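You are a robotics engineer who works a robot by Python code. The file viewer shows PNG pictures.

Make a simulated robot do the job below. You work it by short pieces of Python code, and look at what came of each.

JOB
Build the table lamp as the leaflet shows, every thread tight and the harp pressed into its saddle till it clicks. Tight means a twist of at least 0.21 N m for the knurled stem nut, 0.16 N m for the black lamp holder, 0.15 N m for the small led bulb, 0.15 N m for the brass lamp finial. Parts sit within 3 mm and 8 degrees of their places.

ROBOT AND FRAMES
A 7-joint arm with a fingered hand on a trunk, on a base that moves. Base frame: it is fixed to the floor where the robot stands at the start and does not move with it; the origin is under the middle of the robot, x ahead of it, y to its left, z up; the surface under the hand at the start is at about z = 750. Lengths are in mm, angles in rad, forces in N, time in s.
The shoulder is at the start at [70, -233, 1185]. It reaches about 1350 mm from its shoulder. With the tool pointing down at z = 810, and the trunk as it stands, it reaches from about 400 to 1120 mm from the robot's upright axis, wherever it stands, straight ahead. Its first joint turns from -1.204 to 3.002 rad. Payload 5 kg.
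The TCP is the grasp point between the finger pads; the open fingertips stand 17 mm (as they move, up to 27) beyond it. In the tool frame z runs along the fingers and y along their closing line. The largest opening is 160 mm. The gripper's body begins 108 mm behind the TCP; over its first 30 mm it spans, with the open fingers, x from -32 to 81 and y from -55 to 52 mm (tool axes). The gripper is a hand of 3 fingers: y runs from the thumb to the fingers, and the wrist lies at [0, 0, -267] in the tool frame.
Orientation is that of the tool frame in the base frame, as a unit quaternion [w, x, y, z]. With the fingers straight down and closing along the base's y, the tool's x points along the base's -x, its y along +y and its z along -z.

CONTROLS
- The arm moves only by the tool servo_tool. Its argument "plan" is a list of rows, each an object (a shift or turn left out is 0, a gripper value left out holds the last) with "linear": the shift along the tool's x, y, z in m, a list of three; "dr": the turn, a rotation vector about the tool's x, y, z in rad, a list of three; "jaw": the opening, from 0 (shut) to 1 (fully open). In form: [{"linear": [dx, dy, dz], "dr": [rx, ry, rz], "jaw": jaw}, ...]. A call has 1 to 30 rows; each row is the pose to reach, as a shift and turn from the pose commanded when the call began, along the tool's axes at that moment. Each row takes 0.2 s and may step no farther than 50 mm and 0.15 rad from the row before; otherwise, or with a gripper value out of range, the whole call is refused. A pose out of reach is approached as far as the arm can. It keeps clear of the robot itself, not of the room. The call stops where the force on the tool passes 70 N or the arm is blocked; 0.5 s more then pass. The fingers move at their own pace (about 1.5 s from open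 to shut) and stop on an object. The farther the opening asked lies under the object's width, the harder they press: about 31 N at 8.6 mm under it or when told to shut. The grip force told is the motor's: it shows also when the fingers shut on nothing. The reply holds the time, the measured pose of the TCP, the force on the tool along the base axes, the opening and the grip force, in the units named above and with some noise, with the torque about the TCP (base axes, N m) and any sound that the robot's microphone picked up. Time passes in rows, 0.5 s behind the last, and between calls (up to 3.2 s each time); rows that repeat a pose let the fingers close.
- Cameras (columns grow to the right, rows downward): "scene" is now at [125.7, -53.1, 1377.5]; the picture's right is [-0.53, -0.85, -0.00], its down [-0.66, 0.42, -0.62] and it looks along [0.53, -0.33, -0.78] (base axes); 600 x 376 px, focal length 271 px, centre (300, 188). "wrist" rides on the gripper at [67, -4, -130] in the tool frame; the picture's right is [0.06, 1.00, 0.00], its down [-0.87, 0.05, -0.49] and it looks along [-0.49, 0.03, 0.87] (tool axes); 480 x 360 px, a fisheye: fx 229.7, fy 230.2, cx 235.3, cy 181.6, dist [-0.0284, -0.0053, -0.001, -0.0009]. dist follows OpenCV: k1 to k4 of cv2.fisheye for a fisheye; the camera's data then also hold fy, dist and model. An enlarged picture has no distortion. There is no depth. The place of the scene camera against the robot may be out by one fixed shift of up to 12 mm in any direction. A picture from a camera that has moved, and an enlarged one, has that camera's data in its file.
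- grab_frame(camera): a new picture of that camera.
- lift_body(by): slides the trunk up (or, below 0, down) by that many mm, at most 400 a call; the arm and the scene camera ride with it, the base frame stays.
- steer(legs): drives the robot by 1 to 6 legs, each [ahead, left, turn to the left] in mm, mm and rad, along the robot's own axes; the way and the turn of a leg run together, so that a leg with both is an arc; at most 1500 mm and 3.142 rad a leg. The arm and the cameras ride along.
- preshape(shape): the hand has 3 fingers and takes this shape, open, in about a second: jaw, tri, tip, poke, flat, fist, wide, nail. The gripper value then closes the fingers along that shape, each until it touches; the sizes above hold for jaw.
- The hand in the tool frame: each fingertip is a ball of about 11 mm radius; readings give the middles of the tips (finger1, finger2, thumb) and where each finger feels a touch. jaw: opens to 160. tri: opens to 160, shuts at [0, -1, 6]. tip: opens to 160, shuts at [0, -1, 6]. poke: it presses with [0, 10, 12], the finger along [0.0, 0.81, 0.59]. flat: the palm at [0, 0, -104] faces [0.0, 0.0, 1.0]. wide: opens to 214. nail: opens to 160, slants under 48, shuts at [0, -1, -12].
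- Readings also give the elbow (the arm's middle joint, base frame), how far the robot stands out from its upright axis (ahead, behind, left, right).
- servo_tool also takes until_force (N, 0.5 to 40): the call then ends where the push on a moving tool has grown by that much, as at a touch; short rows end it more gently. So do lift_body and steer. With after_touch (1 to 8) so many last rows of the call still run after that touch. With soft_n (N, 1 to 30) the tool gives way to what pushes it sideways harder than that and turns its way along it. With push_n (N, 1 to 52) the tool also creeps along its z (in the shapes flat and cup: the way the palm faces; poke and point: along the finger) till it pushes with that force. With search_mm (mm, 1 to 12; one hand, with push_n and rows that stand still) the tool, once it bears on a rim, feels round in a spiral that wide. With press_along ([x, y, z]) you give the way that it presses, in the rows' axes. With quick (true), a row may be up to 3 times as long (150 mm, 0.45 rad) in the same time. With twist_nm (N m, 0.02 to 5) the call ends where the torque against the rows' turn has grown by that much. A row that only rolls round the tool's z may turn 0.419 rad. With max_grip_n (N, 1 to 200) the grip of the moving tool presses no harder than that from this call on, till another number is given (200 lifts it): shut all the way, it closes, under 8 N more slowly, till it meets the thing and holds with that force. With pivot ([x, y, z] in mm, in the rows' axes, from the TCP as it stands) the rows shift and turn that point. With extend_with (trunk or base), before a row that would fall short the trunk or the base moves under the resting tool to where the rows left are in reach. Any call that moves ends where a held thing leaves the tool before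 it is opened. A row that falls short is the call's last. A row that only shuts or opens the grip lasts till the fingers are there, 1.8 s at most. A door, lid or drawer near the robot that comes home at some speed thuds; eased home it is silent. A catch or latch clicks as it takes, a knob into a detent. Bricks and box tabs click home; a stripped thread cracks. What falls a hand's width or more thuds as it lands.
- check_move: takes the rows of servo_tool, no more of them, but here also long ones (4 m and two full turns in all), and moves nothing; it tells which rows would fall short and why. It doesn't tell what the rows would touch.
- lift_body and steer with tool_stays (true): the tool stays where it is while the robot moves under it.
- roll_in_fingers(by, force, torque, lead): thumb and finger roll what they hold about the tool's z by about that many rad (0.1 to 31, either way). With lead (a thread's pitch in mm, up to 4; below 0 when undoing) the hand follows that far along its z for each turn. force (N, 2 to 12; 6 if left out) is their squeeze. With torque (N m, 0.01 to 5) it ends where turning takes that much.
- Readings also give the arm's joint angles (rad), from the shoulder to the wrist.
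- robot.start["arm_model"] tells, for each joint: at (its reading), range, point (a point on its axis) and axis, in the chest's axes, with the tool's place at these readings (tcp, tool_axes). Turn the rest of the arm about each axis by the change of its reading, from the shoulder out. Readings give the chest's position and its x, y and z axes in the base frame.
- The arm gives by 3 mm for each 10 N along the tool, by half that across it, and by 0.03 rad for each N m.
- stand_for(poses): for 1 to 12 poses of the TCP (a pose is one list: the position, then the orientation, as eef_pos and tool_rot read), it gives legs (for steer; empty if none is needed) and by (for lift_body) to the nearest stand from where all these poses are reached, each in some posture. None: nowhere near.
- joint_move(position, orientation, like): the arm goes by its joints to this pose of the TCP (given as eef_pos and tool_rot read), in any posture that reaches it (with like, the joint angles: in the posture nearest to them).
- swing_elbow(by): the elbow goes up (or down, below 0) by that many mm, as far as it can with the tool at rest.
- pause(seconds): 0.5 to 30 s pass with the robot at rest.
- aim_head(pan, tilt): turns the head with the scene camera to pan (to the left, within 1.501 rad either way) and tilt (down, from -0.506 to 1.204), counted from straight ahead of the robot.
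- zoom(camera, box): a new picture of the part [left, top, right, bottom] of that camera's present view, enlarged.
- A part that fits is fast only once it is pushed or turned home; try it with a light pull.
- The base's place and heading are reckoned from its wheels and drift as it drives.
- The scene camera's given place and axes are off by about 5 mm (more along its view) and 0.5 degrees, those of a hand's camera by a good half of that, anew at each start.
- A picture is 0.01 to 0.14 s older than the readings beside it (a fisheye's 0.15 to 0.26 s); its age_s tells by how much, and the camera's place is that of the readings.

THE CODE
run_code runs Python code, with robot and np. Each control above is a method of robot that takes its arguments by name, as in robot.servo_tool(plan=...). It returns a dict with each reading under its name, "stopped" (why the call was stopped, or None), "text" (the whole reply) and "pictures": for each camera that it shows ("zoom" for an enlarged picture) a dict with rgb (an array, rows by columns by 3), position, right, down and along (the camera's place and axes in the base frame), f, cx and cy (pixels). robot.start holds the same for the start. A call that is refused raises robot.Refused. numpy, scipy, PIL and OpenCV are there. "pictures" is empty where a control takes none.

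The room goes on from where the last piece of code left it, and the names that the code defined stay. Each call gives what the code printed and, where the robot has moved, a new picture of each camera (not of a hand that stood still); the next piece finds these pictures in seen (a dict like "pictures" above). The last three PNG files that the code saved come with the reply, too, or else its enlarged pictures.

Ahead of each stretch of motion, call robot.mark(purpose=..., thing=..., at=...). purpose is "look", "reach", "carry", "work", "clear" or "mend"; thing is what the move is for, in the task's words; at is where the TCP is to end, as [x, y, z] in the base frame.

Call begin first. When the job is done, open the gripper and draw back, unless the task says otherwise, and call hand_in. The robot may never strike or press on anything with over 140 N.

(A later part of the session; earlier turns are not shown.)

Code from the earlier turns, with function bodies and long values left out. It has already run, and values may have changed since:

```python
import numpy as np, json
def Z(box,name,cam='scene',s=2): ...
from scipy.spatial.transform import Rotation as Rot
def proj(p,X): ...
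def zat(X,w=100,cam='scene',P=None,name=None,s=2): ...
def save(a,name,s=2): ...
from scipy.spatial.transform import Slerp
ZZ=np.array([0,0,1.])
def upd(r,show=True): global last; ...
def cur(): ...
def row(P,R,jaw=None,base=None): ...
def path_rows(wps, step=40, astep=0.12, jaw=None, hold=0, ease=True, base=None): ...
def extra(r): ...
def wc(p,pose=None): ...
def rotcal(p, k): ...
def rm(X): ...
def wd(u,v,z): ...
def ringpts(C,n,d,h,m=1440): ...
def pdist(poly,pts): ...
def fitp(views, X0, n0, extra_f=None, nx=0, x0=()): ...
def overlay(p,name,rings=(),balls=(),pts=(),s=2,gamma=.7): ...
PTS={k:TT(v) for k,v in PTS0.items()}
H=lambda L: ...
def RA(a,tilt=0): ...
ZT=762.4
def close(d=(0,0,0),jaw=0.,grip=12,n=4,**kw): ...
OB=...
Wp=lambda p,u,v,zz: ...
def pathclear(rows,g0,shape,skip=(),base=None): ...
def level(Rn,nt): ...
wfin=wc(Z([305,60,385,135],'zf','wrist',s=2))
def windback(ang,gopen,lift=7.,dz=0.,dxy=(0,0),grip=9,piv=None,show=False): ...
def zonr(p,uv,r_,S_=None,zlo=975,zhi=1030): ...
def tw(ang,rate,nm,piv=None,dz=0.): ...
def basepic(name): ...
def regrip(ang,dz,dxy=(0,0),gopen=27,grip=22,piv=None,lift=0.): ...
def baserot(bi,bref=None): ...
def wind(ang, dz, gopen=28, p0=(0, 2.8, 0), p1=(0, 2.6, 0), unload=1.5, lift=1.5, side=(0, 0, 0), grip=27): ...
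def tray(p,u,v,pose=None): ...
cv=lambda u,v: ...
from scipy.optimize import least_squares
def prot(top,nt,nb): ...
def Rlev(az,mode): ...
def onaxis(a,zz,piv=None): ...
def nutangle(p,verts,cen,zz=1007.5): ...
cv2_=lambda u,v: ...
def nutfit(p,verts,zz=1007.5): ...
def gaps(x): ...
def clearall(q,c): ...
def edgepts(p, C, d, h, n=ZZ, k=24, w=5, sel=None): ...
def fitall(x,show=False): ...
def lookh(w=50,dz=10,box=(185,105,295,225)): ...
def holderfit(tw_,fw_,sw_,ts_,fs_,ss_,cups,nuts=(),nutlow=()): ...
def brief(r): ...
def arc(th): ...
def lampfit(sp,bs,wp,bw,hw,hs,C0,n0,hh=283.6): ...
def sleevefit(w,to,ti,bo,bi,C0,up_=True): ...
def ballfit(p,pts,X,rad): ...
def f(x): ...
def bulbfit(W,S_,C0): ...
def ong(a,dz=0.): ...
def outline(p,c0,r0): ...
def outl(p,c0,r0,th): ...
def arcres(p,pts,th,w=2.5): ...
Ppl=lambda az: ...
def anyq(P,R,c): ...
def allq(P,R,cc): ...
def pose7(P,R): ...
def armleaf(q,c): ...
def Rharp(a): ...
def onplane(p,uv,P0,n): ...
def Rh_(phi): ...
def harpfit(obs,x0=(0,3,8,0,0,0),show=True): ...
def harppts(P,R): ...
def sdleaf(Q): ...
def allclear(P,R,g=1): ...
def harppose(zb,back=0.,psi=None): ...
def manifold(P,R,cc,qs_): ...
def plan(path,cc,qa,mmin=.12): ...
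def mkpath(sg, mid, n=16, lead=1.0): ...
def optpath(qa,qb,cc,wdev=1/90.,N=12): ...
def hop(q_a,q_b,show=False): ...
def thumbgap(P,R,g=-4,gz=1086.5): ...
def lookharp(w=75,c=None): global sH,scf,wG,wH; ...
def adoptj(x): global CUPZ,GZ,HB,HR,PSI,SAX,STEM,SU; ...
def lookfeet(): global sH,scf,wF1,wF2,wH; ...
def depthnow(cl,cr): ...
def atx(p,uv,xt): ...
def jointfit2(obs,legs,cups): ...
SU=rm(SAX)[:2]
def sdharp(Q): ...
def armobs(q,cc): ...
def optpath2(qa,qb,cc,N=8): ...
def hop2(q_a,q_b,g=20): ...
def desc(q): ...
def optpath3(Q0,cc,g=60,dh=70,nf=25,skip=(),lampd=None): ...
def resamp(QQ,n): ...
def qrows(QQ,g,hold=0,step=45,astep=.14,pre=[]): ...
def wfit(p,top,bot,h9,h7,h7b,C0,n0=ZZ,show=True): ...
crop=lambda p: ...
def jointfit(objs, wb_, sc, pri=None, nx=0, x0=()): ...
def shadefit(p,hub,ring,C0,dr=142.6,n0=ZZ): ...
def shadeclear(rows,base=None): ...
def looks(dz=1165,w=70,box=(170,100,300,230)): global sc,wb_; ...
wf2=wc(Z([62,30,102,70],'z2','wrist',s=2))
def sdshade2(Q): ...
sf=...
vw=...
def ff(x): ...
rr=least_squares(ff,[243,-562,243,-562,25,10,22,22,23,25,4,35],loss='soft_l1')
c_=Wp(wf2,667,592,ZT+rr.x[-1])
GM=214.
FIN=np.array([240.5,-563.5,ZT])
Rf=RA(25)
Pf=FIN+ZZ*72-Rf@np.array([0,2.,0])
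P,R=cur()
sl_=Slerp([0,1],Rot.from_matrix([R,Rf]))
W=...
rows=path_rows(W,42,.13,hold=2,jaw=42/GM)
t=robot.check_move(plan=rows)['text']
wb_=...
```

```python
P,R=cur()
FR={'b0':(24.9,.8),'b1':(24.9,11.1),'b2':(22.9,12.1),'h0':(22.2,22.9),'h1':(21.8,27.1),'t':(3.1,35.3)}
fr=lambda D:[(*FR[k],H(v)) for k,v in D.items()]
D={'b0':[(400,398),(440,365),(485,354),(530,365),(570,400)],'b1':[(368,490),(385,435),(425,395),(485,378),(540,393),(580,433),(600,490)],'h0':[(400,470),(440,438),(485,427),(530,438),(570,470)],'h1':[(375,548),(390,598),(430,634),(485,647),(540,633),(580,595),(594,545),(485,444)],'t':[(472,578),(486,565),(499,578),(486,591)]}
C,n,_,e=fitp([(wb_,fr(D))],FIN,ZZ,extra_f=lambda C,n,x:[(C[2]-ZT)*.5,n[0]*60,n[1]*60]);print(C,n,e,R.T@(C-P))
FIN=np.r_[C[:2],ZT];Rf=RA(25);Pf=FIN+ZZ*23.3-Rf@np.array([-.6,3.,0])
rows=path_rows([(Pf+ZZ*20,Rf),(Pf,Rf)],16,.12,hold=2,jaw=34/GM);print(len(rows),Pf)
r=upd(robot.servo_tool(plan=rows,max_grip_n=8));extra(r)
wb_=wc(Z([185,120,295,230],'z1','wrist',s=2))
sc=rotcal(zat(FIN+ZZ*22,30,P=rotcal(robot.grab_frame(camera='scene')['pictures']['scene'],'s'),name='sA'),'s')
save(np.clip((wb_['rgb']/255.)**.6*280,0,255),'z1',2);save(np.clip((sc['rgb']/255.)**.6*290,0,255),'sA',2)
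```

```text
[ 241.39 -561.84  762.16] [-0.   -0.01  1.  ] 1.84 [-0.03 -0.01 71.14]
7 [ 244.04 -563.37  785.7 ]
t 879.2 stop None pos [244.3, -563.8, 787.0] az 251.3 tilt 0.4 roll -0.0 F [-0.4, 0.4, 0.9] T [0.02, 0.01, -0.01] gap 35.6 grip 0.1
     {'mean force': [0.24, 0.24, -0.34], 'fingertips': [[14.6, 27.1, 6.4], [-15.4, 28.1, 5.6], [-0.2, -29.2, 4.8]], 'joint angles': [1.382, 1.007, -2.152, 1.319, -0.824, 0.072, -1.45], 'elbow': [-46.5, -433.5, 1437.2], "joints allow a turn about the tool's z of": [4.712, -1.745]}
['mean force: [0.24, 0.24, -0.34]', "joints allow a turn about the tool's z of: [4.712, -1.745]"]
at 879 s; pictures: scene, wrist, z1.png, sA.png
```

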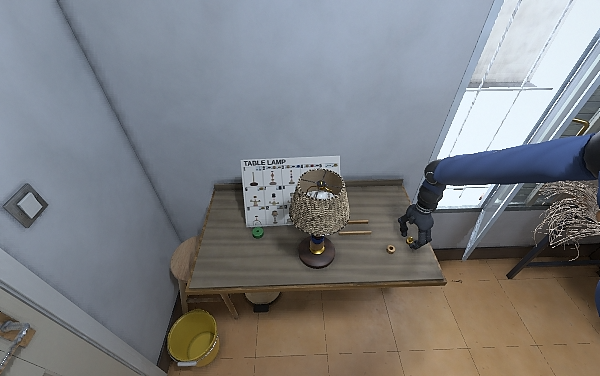

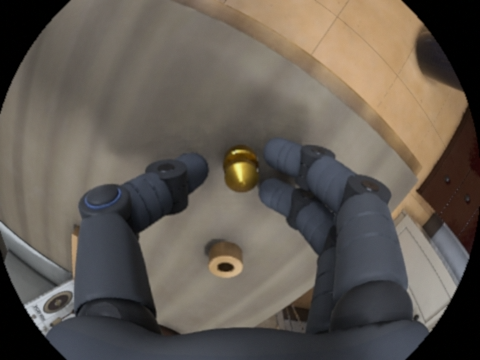

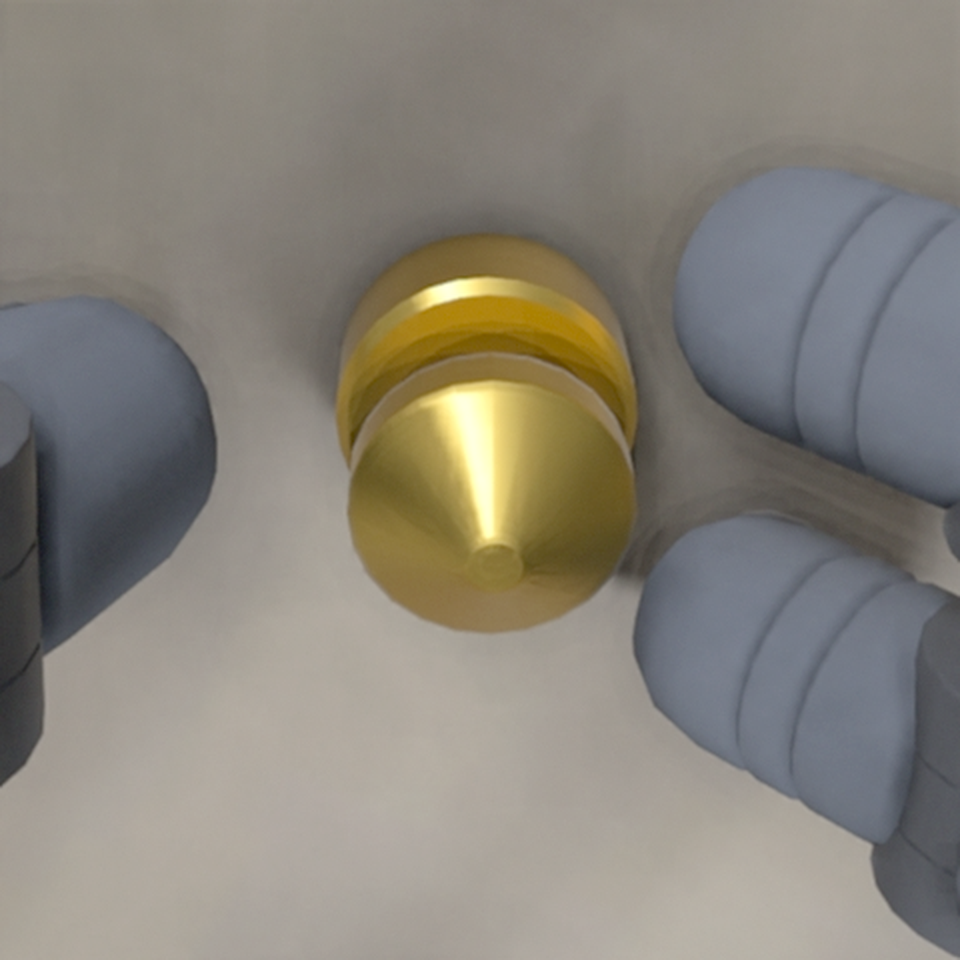

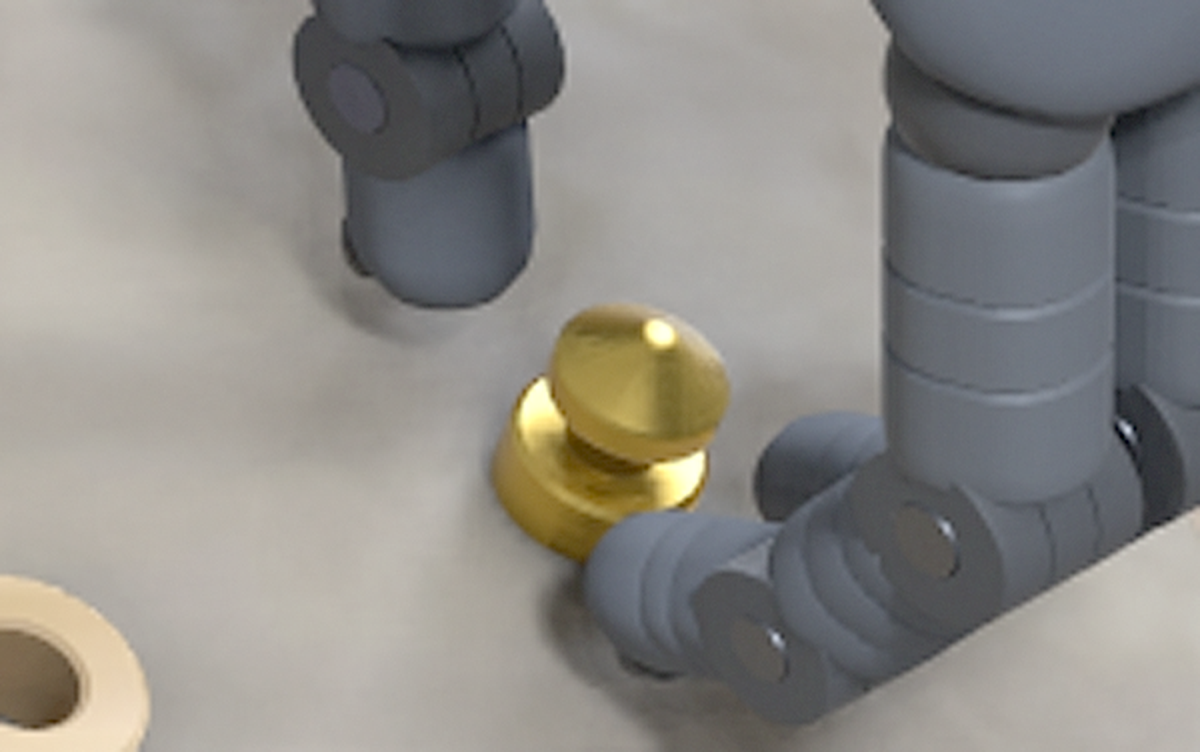

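```python
P,R=cur()
D={'b0':[(365,300),(420,250),(485,233),(550,250),(605,300)],'b1':[(337,410),(355,348),(410,297),(487,277),(560,297),(615,348),(637,410)],'h0':[(375,412),(425,368),(492,352),(560,370),(610,412)],'h1':[(348,505),(368,570),(420,616),(492,632),(565,614),(615,568),(636,500),(492,381)],'t':[(479,566),(497,550),(516,566),(497,584)]}
C,n,_,e=fitp([(wb_,fr(D))],FIN,ZZ,extra_f=lambda C,n,x:[(C[2]-ZT)*.5,n[0]*60,n[1]*60]);ct=R.T@(C-P);print(C,n,e,ct)
d=np.array([ct[0]+.7,ct[1]-3.2,np.clip(ct[2]-23.2,-1,2.2)]);print(d)
r=close(d,jaw=0.,grip=10,n=6);extra(r)
wb_=wc(Z([185,120,295,230],'z1','wrist',s=2));save(np.clip((wb_['rgb']/255.)**.6*280,0,255),'z1',2)
```

```text
[ 240.8  -562.4   762.69] [-0.01 -0.01  1.  ] 2.06 [-0.03  3.77 24.31]
[0.67 0.57 1.11]
t 880.9 stop None pos [243.3, -563.0, 786.0] az 251.3 tilt 0.4 roll -0.0 F [-0.9, 0.5, 1.7] T [-0.01, 0.01, 0.02] gap 11.4 grip 0.0
     {'mean force': [-0.18, -0.11, 0.61], 'fingertips': [[15.2, 13.1, 6.6], [-15.7, 16.2, 5.9], [-0.8, -19.9, 4.5]], 'touch': [[8.7, 9.4, 11.2], None, [0.1, -9.8, 3.3]], 'joint angles': [1.381, 1.007, -2.154, 1.318, -0.822, 0.072, -1.452], 'elbow': [-49.8, -428.2, 1434.0], "joints allow a turn about the tool's z of": [4.712, -1.745]}
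['mean force: [-0.18, -0.11, 0.61]', 'touch: [[8.7, 9.4, 11.2], -, [0.1, -9.8, 3.3]]', "joints allow a turn about the tool's z of: [4.712, -1.745]"]
at 881 s; pictures: scene, wrist, z1.png
```

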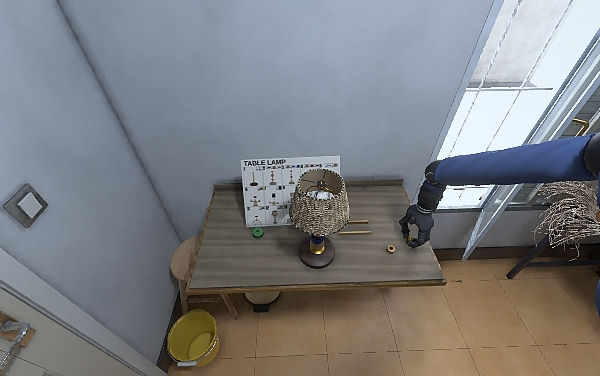

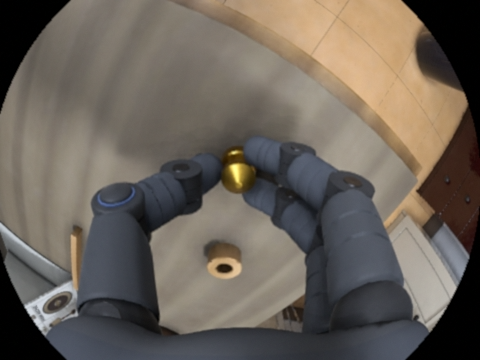

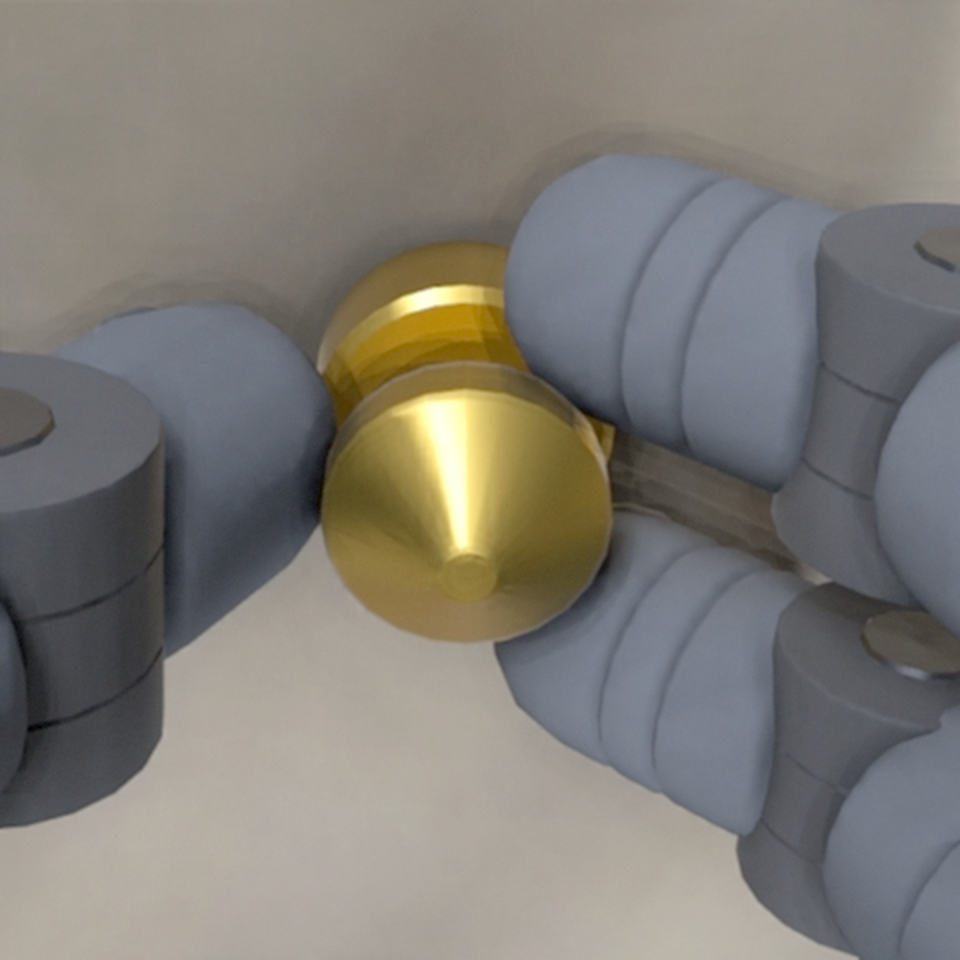

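```python
OB.pop('finial',None)
robot.mark(purpose='carry',thing='brass lamp finial',at=[496.0,-260.5,1176.0])
rows=[dict(linear=[0,0,-d/1000],dr=[0,0,0],jaw=0.) for d in(0,0,0,4,11,19,25,25,25)]
r=upd(robot.servo_tool(plan=rows,max_grip_n=10));extra(r)
wb_=wc(Z([185,120,295,230],'z1','wrist',s=2));save(np.clip((wb_['rgb']/255.)**.6*280,0,255),'z1',2)
sc=rotcal(zat(cur()[0],30,P=rotcal(robot.grab_frame(camera='scene')['pictures']['scene'],'s'),name='sA'),'s');save(np.clip((sc['rgb']/255.)**.6*290,0,255),'sA',2)
```

```text
t 882.8 stop None pos [245.1, -564.2, 809.6] az 251.3 tilt 0.4 roll -0.2 F [0.8, -0.2, -0.8] T [0.04, -0.03, 0.0] gap 9.4 grip 9.6
     {'mean force': [-0.15, 0.11, -0.53], 'fingertips': [[15.4, 11.3, 6.9], [-14.9, 15.1, 6.8], [0.1, -17.2, 5.2]], 'touch': [[8.8, 7.8, 7.2], [-10.1, 10.3, 5.8], [-0.2, -9.1, 5.4]], 'joint angles': [1.415, 1.03, -2.145, 1.353, -0.859, 0.063, -1.452], 'elbow': [-58.5, -432.8, 1449.8], "joints allow a turn about the tool's z of": [4.712, -1.571]}
['mean force: [-0.15, 0.11, -0.53]', 'touch: [[8.8, 7.8, 7.2], [-10.1, 10.3, 5.8], [-0.2, -9.1, 5.4]]', "joints allow a turn about the tool's z of: [4.712, -1.571]"]
at 883 s; pictures: scene, wrist, z1.png, sA.png
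```

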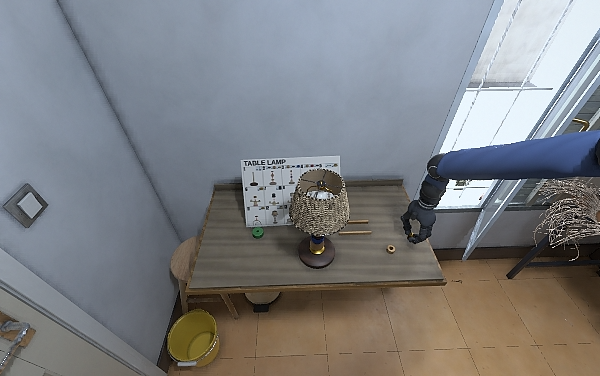

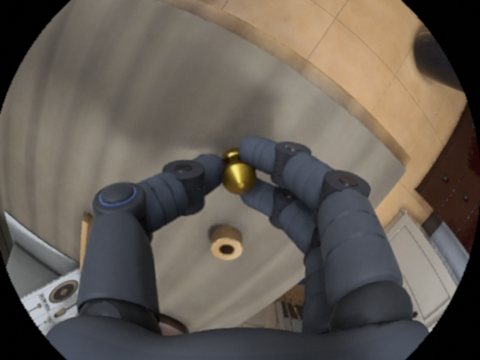

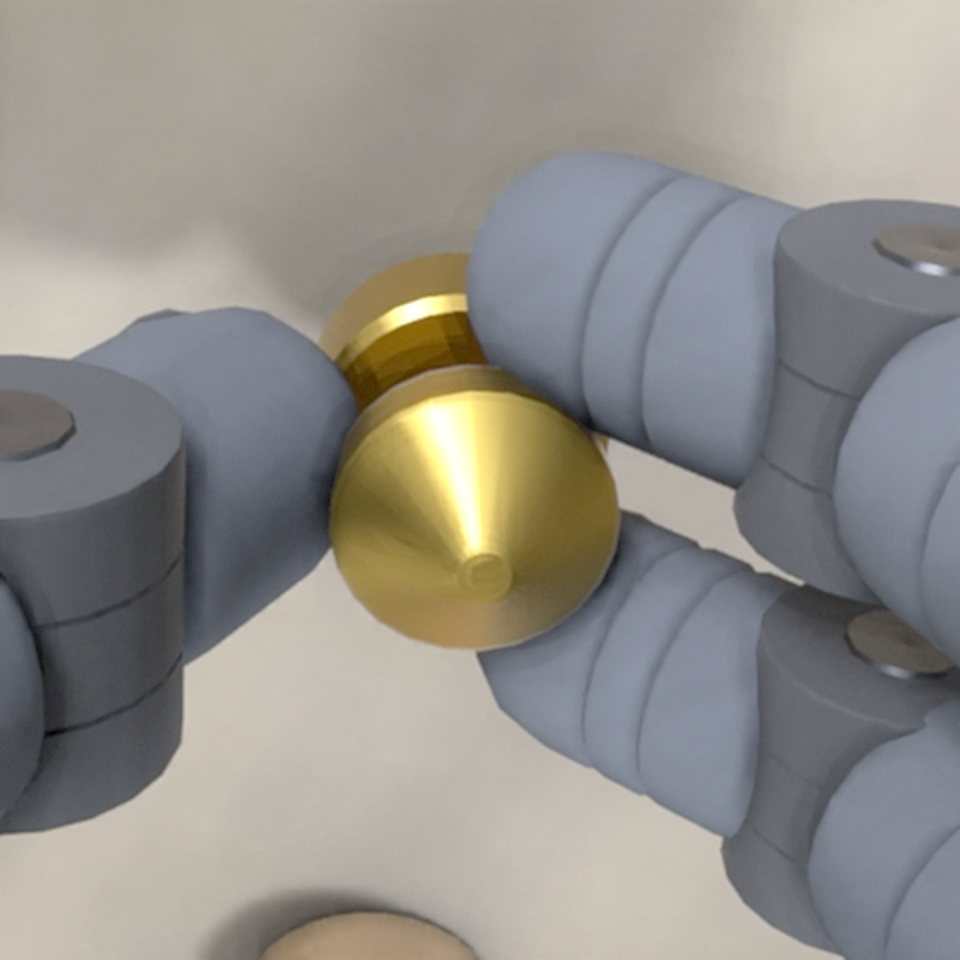

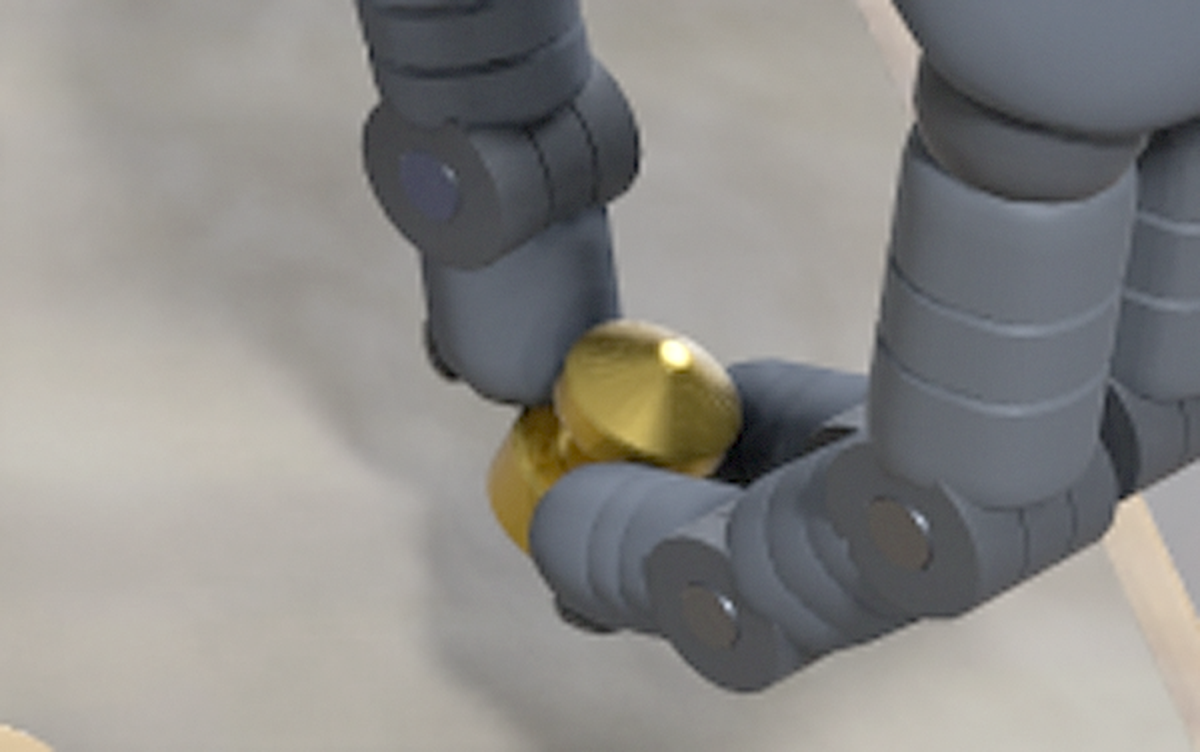

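```python
P,R=cur()
D={'b0':[(325,338),(360,290),(410,260),(455,253)],'b1':[(337,355),(380,318),(425,297),(460,292)],'h0':[(365,408),(410,377),(470,364),(520,375)],'h1':[(331,520),(350,585),(405,632),(475,649),(545,630),(597,585),(618,520),(600,455),(550,410),(478,391),(410,405),(358,450)],'t':[(467,575),(485,558),(503,575),(485,593)]}
Ds={'h1':[(568,370),(590,333),(635,321),(690,337),(730,378),(740,420)],'t':[(663,352),(675,342),(688,354),(676,365)],'b0':[(488,485),(497,515),(525,548)]}
C,n,_,e=fitp([(wb_,fr(D))],P-ZZ*23.5,ZZ,extra_f=lambda C,n,x:[((R.T@(C-P))[2]-23.5)*.5]);print(R.T@(C-P),R.T@n,e)
res,off,ex,emax,erms=jointfit([(C,n,fr(D),fr(Ds))],wb_,sc,pri=lambda r_,ex:[((R.T@(r_[0][0]-P))[2]-23.5)*.5]);C,n=res[0];print(R.T@(C-P),R.T@n,off,emax,erms)
cF=R.T@(C-P);nF=R.T@n;print('neck',cF+nF*17.5)
TIP=np.array([495.6,-260.0,1157.2])
Rl=level(RA(115),nF);Ph=TIP+ZZ*16-Rl@cF;sl_=Slerp([0,1],Rot.from_matrix([R,Rl]))
W=[(wd(850,200,930),sl_(.12).as_matrix()),(wd(750,190,1140),sl_(.5).as_matrix()),(wd(590,178,1228),sl_(.88).as_matrix()),(Ph,Rl)]
rows=path_rows(W,42,.13,hold=2);print(len(rows),pathclear(rows,10,'jaw',skip=('board',)))
t=robot.check_move(plan=rows)['text'];print(t[:200])
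if 'every row is in reach' in t:
    r=upd(robot.servo_tool(plan=rows));extra(r);looks(1175,54,(185,105,305,225))
```

```text
[-1.35  1.45 22.87] [ 0.04  0.04 -1.  ] 2.87
[-1.26  1.61 22.95] [ 0.03  0.04 -1.  ] [4.31 1.19 1.14] 3.42 0.96
neck [-0.71  2.25  5.47]
20 [(70.4, 'bulbstand'), (94.5, 'bulbstand'), (125.1, 'bulbstand'), (159.0, 'bulbstand'), (194.1, 'bulbstand'), (189.7, 'shade'), (177.9, 'shade'), (161.2, 'shade'), (140.2, 'shade'), (123.6, 'shade'), (113.0, 'shade'), (96.2, 'shade'), (77.9, 'shade'), (66.1, 'shade'), (59.1, 'shade'), (44.2, 'lamp'), (28.3, 'lamp'), (25.8, 'lamp'), (25.8, 'lamp'), (25.8, 'lamp')]
every row is in reach
fingertips at the last pose, as now bent (base frame): [[508.0, -273.0, 1189.0], [479.0, -266.0, 1189.0], [503.0, -240.0, 1189.0]]
t 886.9 stop None pos [498.1, -257.4, 1193.4] az 341.1 tilt -1.8 roll 2.4 F [0.1, 0.4, -0.9] T [0.01, 0.02, 0.01] gap 9.3 grip 9.8
     {'mean force': [0.25, 0.12, -0.99], 'fingertips': [[15.3, 11.0, 6.6], [-14.6, 14.0, 5.9], [0.1, -17.2, 5.2]], 'touch': [[8.3, 8.4, 7.6], [-10.9, 9.0, 4.4], [-0.4, -9.3, 4.9]], 'joint angles': [1.983, 0.688, -2.087, 1.897, -1.255, 0.164, -2.229], 'elbow': [109.5, -381.0, 1681.7], "joints allow a turn about the tool's z of": [5.236, -0.698]}
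['mean force: [0.25, 0.12, -0.99]', 'touch: [[8.3, 8.4, 7.6], [-10.9, 9.0, 4.4], [-0.4, -9.3, 4.9]]', "joints allow a turn about the tool's z of: [5.236, -0.698]"]
at 887 s; pictures: scene, wrist, z1.png, sA.png
```

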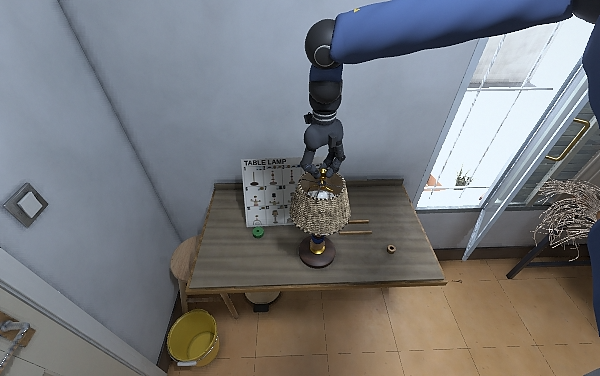

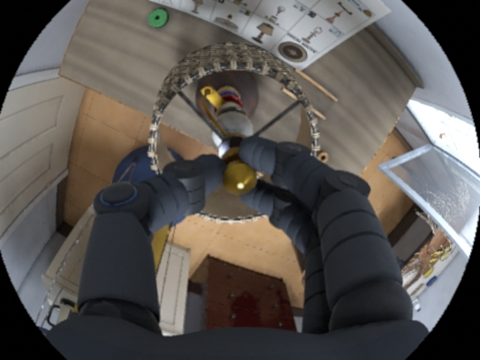

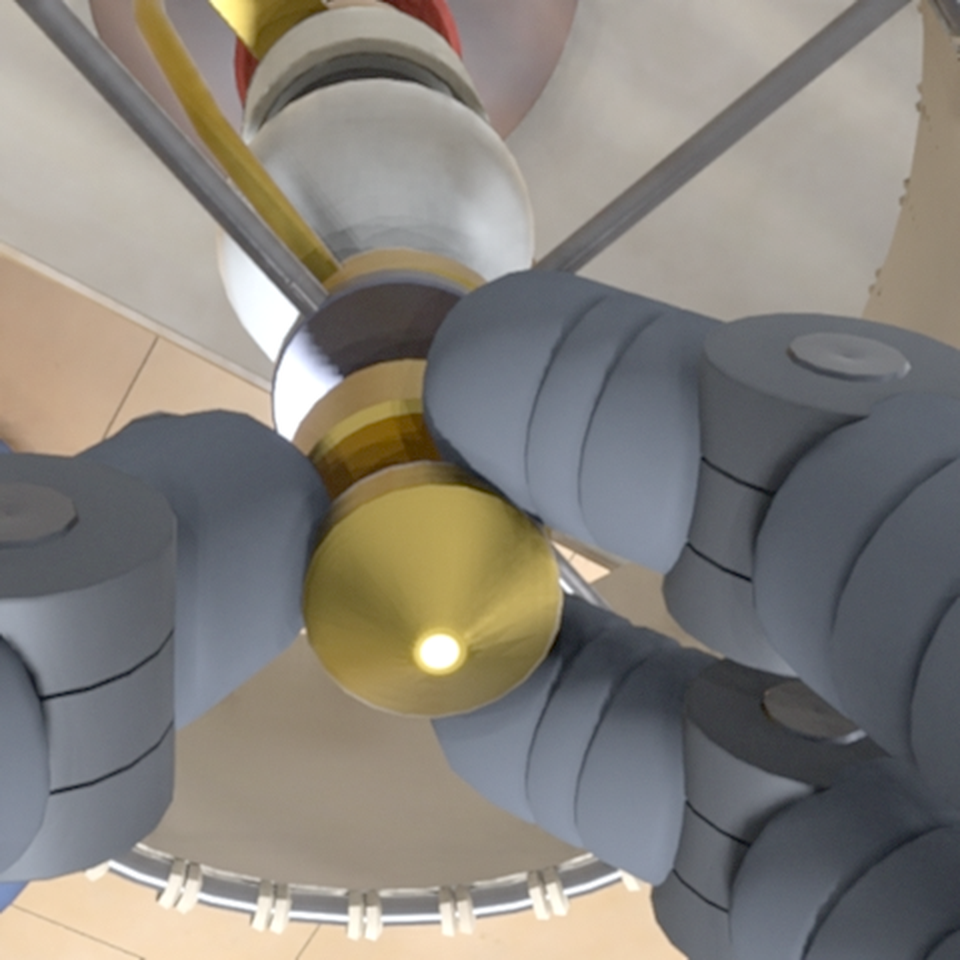

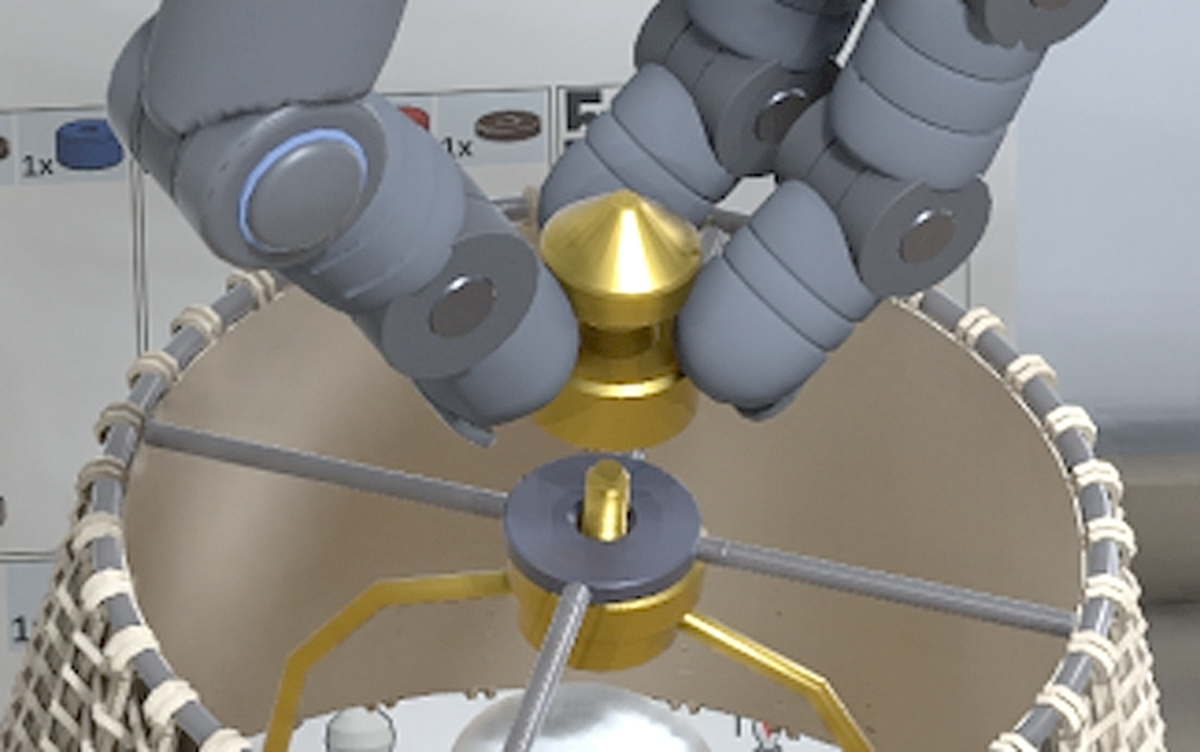

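```python
P,R=cur()
D={'b0':[(298,432),(335,388),(380,365),(420,359)],'b1':[(312,452),(350,415),(395,400),(420,398)],'h0':[(335,498),(378,472),(430,461),(470,469)],'h1':[(304,598),(320,655),(368,700),(432,716),(495,699),(542,657),(562,598),(545,542),(500,500),(432,485),(372,498),(327,537)],'t':[(421,652),(438,636),(455,652),(438,668)]}
Ds={'h1':[(540,243),(555,275),(620,296),(680,280),(701,250)],'h0':[(585,322),(620,329),(660,322)],'t':[(615,197),(626,192),(637,197)],'b0':[(535,422),(570,443),(610,451),(655,445),(688,424)],'b1':[(570,392),(615,399),(660,394)]}
hw=[(27.9,0,H([(273,400),(283,358),(310,320),(350,294),(395,286),(440,290),(280,435)])),(27.9,-3,H([(350,285),(395,278),(440,283)]))]
hs=[(27.9,0,H([(503,520),(520,480),(560,458),(650,459),(688,483),(702,520),(685,560),(640,585),(600,590),(550,578),(518,555)])),(27.9,-3,H([(530,578),(610,602),(675,582)])),(9.4,0,H([(568,517),(578,535),(602,543),(626,535),(636,517)]))]
res,off,ex,emax,erms=jointfit([(P+R@cF,ZZ,fr(D),fr(Ds)),(TIP-ZZ*9,ZZ,hw,hs)],wb_,sc,pri=lambda r_,ex:[((R.T@(r_[0][0]-P))[2]-23.)*1.,r_[1][1][0]*60,r_[1][1][1]*60])
(Cf,nf),(Ch,nh)=res;print(off,emax,erms,'\nfin',Cf,nf,R.T@(Cf-P),R.T@nf,'\nhub',Ch,nh,'diff',Ch-Cf)
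s2=dict(sc,position=np.array(sc['position'])+off)
for h in(8,9,10):
    t_=Wp(s2,608,468,Ch[2]+h);print(h,t_,t_-Cf)
overlay(s2,'ov',rings=[(Cf,nf,*FR[k]) for k in FR]+[(Ch,nh,27.9,0),(Ch,nh,6,0),(Ch,ZZ,4.2,9.3)])
overlay(wb_,'ov2',rings=[(Cf,nf,*FR[k]) for k in FR]+[(Ch,nh,27.9,0)])
```

```text
[1.87 1.42 0.22] 2.33 0.87 
fin [ 496.77 -259.75 1170.2 ] [-0.    0.01  1.  ] [-1.23  1.69 23.26] [ 0.03  0.04 -1.  ] 
hub [ 495.81 -258.86 1148.54] [0.   0.04 1.  ] diff [ -0.96   0.88 -21.66]
8 [ 496.72 -260.47 1156.54] [ -0.04  -0.72 -13.66]
9 [ 496.06 -259.57 1157.54] [ -0.71   0.18 -12.66]
10 [ 495.39 -258.66 1158.54] [ -1.37   1.08 -11.66]
at 887 s; pictures: ov.png, ov2.png
```

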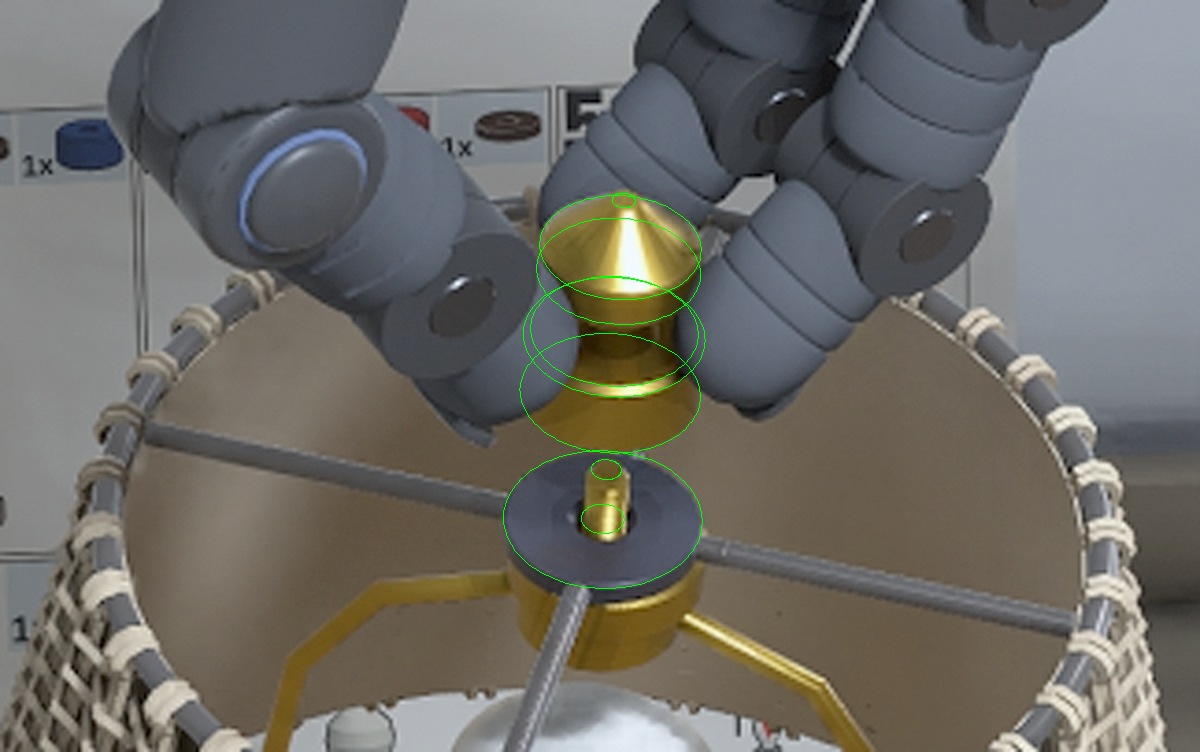

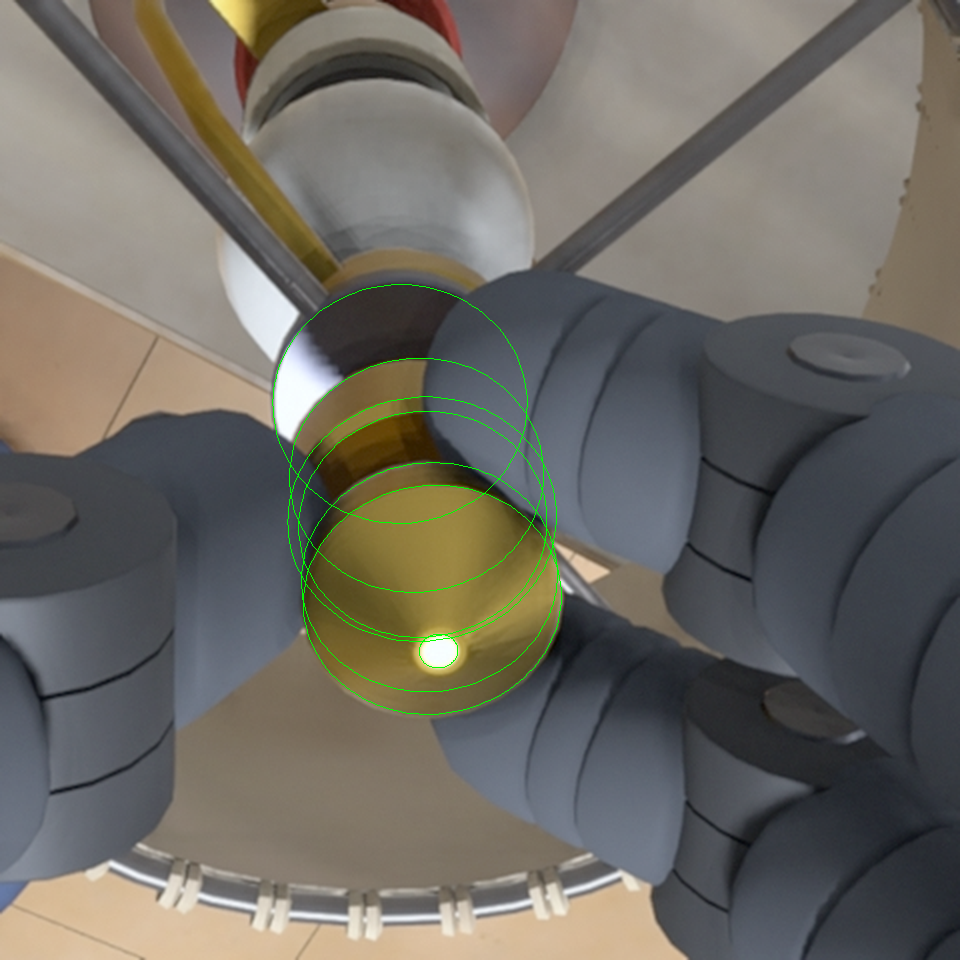

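```python
P,R=cur();P_H=P.copy();dxy=np.array([-.9,.5,0]);ZSEAT=P[2]-21.7
rows=[row(P+dxy*min(1,d/6)-ZZ*d,R) for d in(3,6.5,9.5,11.3,12.5,13.5,14.4,15.2,16,16.8,17.6,18.4,19.2,20,20.8,21.6)]
r=upd(robot.servo_tool(plan=rows,until_force=1.6));extra(r);looks(1165,44,(185,105,305,225));print('above seat',cur()[0][2]-ZSEAT)
```

```text
t 889.7 stop stopped in row 12: the force on the tool changed by as much as was asked; the commanded pose now lies on the row's line, as far along as the tool got pos [495.3, -256.2, 1178.8] az 341.1 tilt -1.8 roll 2.4 F [0.7, -1.1, -0.7] T [-0.1, -0.05, -0.02] gap 9.3 grip 9.8
     {'fingertips': [[15.3, 11.0, 6.6], [-14.6, 14.0, 5.9], [-0.1, -17.2, 4.1]], 'touch': [[9.7, 8.9, 8.1], [-9.9, 8.8, 5.8], [0.1, -8.6, 4.7]], 'joint angles': [1.963, 0.689, -2.089, 1.901, -1.244, 0.143, -2.227], 'elbow': [112.2, -384.1, 1675.9], "joints allow a turn about the tool's z of": [5.236, -0.873], 'stopped in row 12': "the force on the tool changed by as much as was asked; the commanded pose now lies on the row's line, as far along as the tool got"}
['touch: [[9.7, 8.9, 8.1], [-9.9, 8.8, 5.8], [0.1, -8.6, 4.7]]', "joints allow a turn about the tool's z of: [5.236, -0.873]", "stopped in row 12: the force on the tool changed by as much as was asked; the commanded pose now lies on the row's line, as far along as the tool got"]
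above seat 7.099999999999909
at 890 s; pictures: scene, wrist, z1.png, sA.png
```

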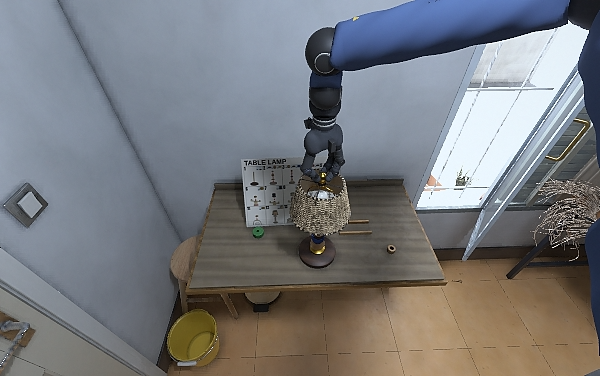

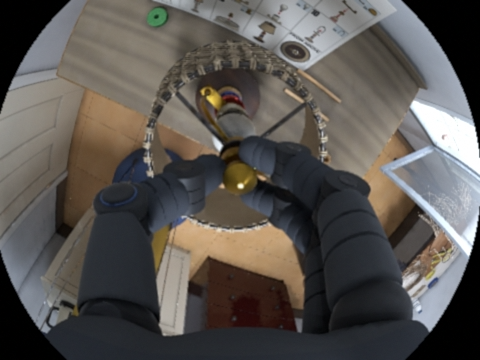

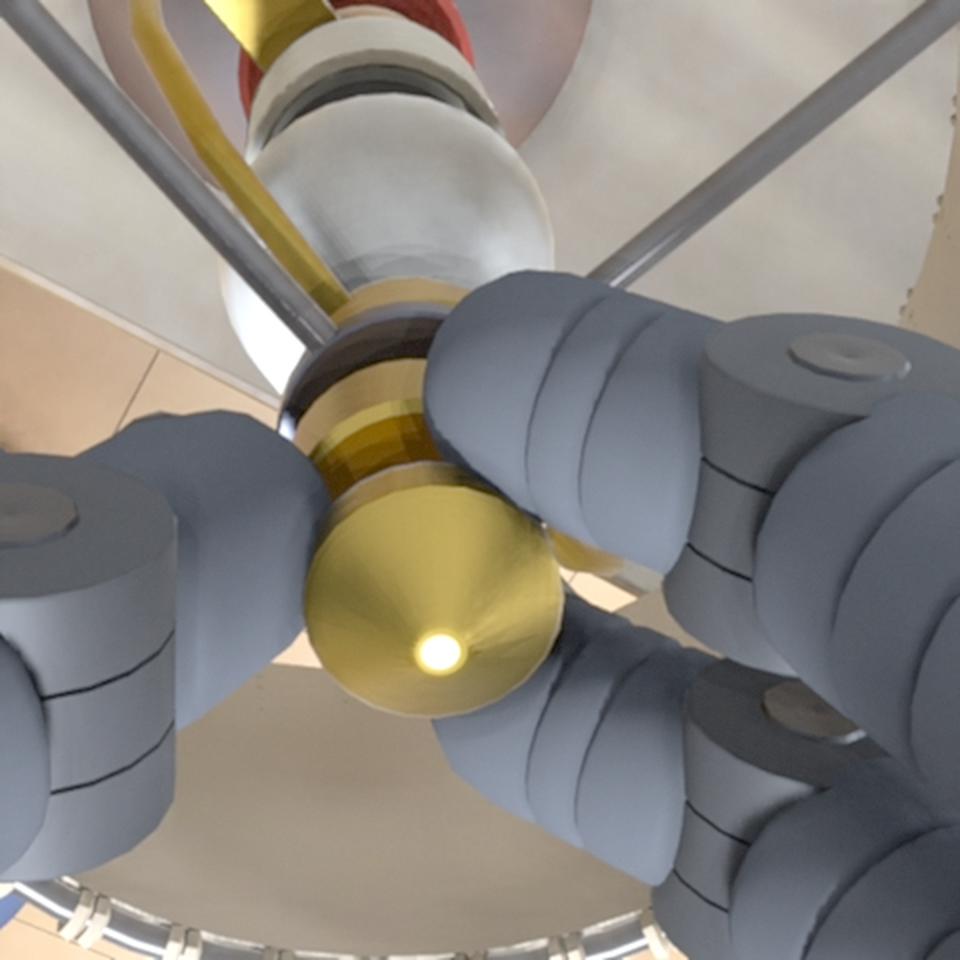

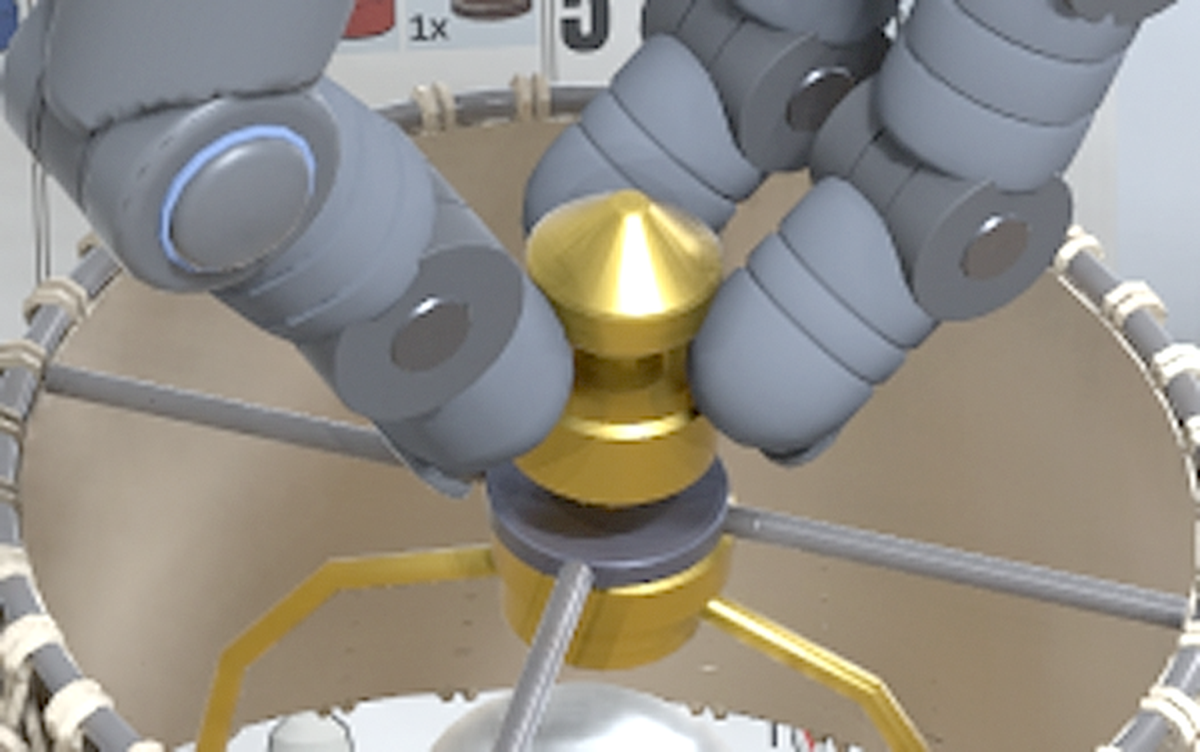

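```python
P,R=cur()
D={'b0':[(298,432),(335,388),(380,365),(420,359)],'b1':[(312,452),(350,415),(395,400),(420,398)],'h0':[(335,498),(378,472),(430,461),(470,469)],'h1':[(305,598),(321,655),(369,700),(433,716),(496,699),(543,657),(563,598),(546,542),(501,500),(433,485),(373,498),(328,537)],'t':[(422,652),(439,636),(456,652),(439,668)]}
Ds={'h1':[(527,255),(545,293),(623,319),(697,298),(722,262)],'h0':[(580,349),(622,358),(670,349)],'t':[(618,198),(632,191),(646,198)],'b0':[(520,470),(562,497),(610,507),(665,499),(706,472)],'b1':[(562,433),(616,442),(672,435)]}
hw=[(27.9,0,H([(281,425),(292,388),(318,354),(355,328),(400,317),(440,320)])),(27.9,-3,H([(360,314),(400,306),(440,309)]))]
hs=[(27.9,0,H([(487,487),(500,520),(540,555),(607,571),(665,561),(712,530),(728,490),(718,457)])),(27.9,-3,H([(520,556),(615,586),(695,562)]))]
res,off,ex,emax,erms=jointfit([(P+R@cF,ZZ,fr(D),fr(Ds)),(Ch,ZZ,hw,hs)],wb_,sc,pri=lambda r_,ex:[((R.T@(r_[0][0]-P))[2]-23.)*1.,r_[1][1][0]*60,r_[1][1][1]*60])
(Cf,nf),(Ch2,nh)=res;print(off,emax,erms,'\nfin',Cf,nf,R.T@(Cf-P),R.T@nf,'\nhub',Ch2,nh,'diff',Ch2-Cf)
r=upd(robot.pause(seconds=.6));extra(r)
```

```text
[-0.07  1.7   0.37] 2.89 1.0 
fin [ 493.97 -258.47 1155.63] [-0.  0.  1.] [-1.25  1.62 23.23] [ 0.03  0.04 -1.  ] 
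hub [ 494.06 -258.65 1148.47] [-0.01  0.01  1.  ] diff [ 0.09 -0.17 -7.16]
t 890.3 stop None pos [495.3, -256.3, 1178.7] az 341.1 tilt -1.8 roll 2.4 F [-0.1, -1.2, -0.4] T [0.0, -0.03, -0.04] gap 9.3 grip 9.9
     {'mean force': [0.44, -0.97, 0.26], 'fingertips': [[15.3, 11.0, 6.6], [-14.6, 13.8, 5.4], [0.2, -17.0, 5.1]], 'touch': [[9.1, 7.9, 7.5], [-10.0, 10.2, 5.3], [-0.1, -8.5, 5.3]], 'joint angles': [1.963, 0.689, -2.089, 1.901, -1.244, 0.143, -2.227], 'elbow': [112.2, -384.1, 1675.9]}
['mean force: [0.44, -0.97, 0.26]', 'touch: [[9.1, 7.9, 7.5], [-10.0, 10.2, 5.3], [-0.1, -8.5, 5.3]]']
at 890 s; pictures: scene, wrist
```

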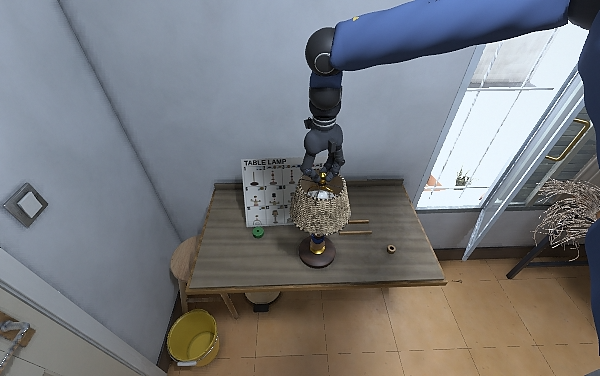

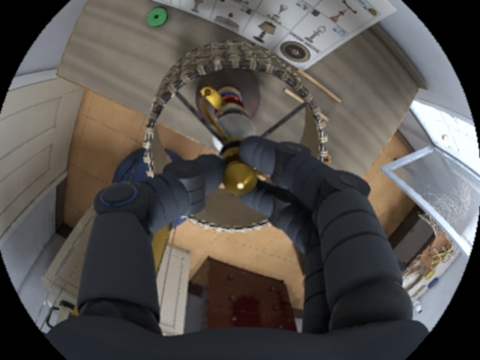

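```python
P,R=cur();cF=np.array([-1.25,1.62,23.23]);Cax=P+R@cF;SAXF=Cax.copy()
robot.mark(purpose='work',thing='brass lamp finial',at=[float(Cax[0]),float(Cax[1]),float(ZSEAT)])
w=np.ones(30);w[0]=.4;w[1]=.7;w[-1]=.5;th=np.cumsum(w)*.146
rows=[]
for t_ in th:
    Q=Rot.from_euler('z',-t_).as_matrix();rows.append(row(Cax+Q@(P-Cax)+np.array([.15,-.3,0])*min(1,t_/.3),Q@R))
r=upd(robot.servo_tool(plan=rows,push_n=2,twist_nm=.1));extra(r);looks(1165,44,(185,105,305,225));print('above seat',cur()[0][2]-ZSEAT);brief(r)
```

```text
t 896.7 stop None pos [494.3, -260.0, 1174.2] az 101.8 tilt -1.9 roll 2.6 F [0.7, -0.9, 1.1] T [0.01, -0.05, 0.0] gap 8.9 grip 9.7
     {'fingertips': [[15.3, 11.0, 6.6], [-14.6, 13.8, 5.4], [0.2, -17.0, 5.1]], 'touch': [[8.6, 8.1, 8.8], [-10.8, 10.8, 8.2], [-0.5, -9.2, 5.4]], 'joint angles': [1.669, 0.799, -1.663, 1.852, -1.478, 0.073, 1.838], 'elbow': [81.3, -414.6, 1555.9], "joints allow a turn about the tool's z of": [1.047, -4.887]}
['touch: [[8.6, 8.1, 8.8], [-10.8, 10.8, 8.2], [-0.5, -9.2, 5.4]]', "joints allow a turn about the tool's z of: [1.047, -4.887]"]
above seat 2.5
t 896.7 a -124.4 pos [494.3, -260.0, 1174.2] T [0.01, -0.05, 0.0] F [0.7, -0.9, 1.1] grip 9.7 gap 8.9 None
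at 897 s; pictures: scene, wrist, z1.png, sA.png
```

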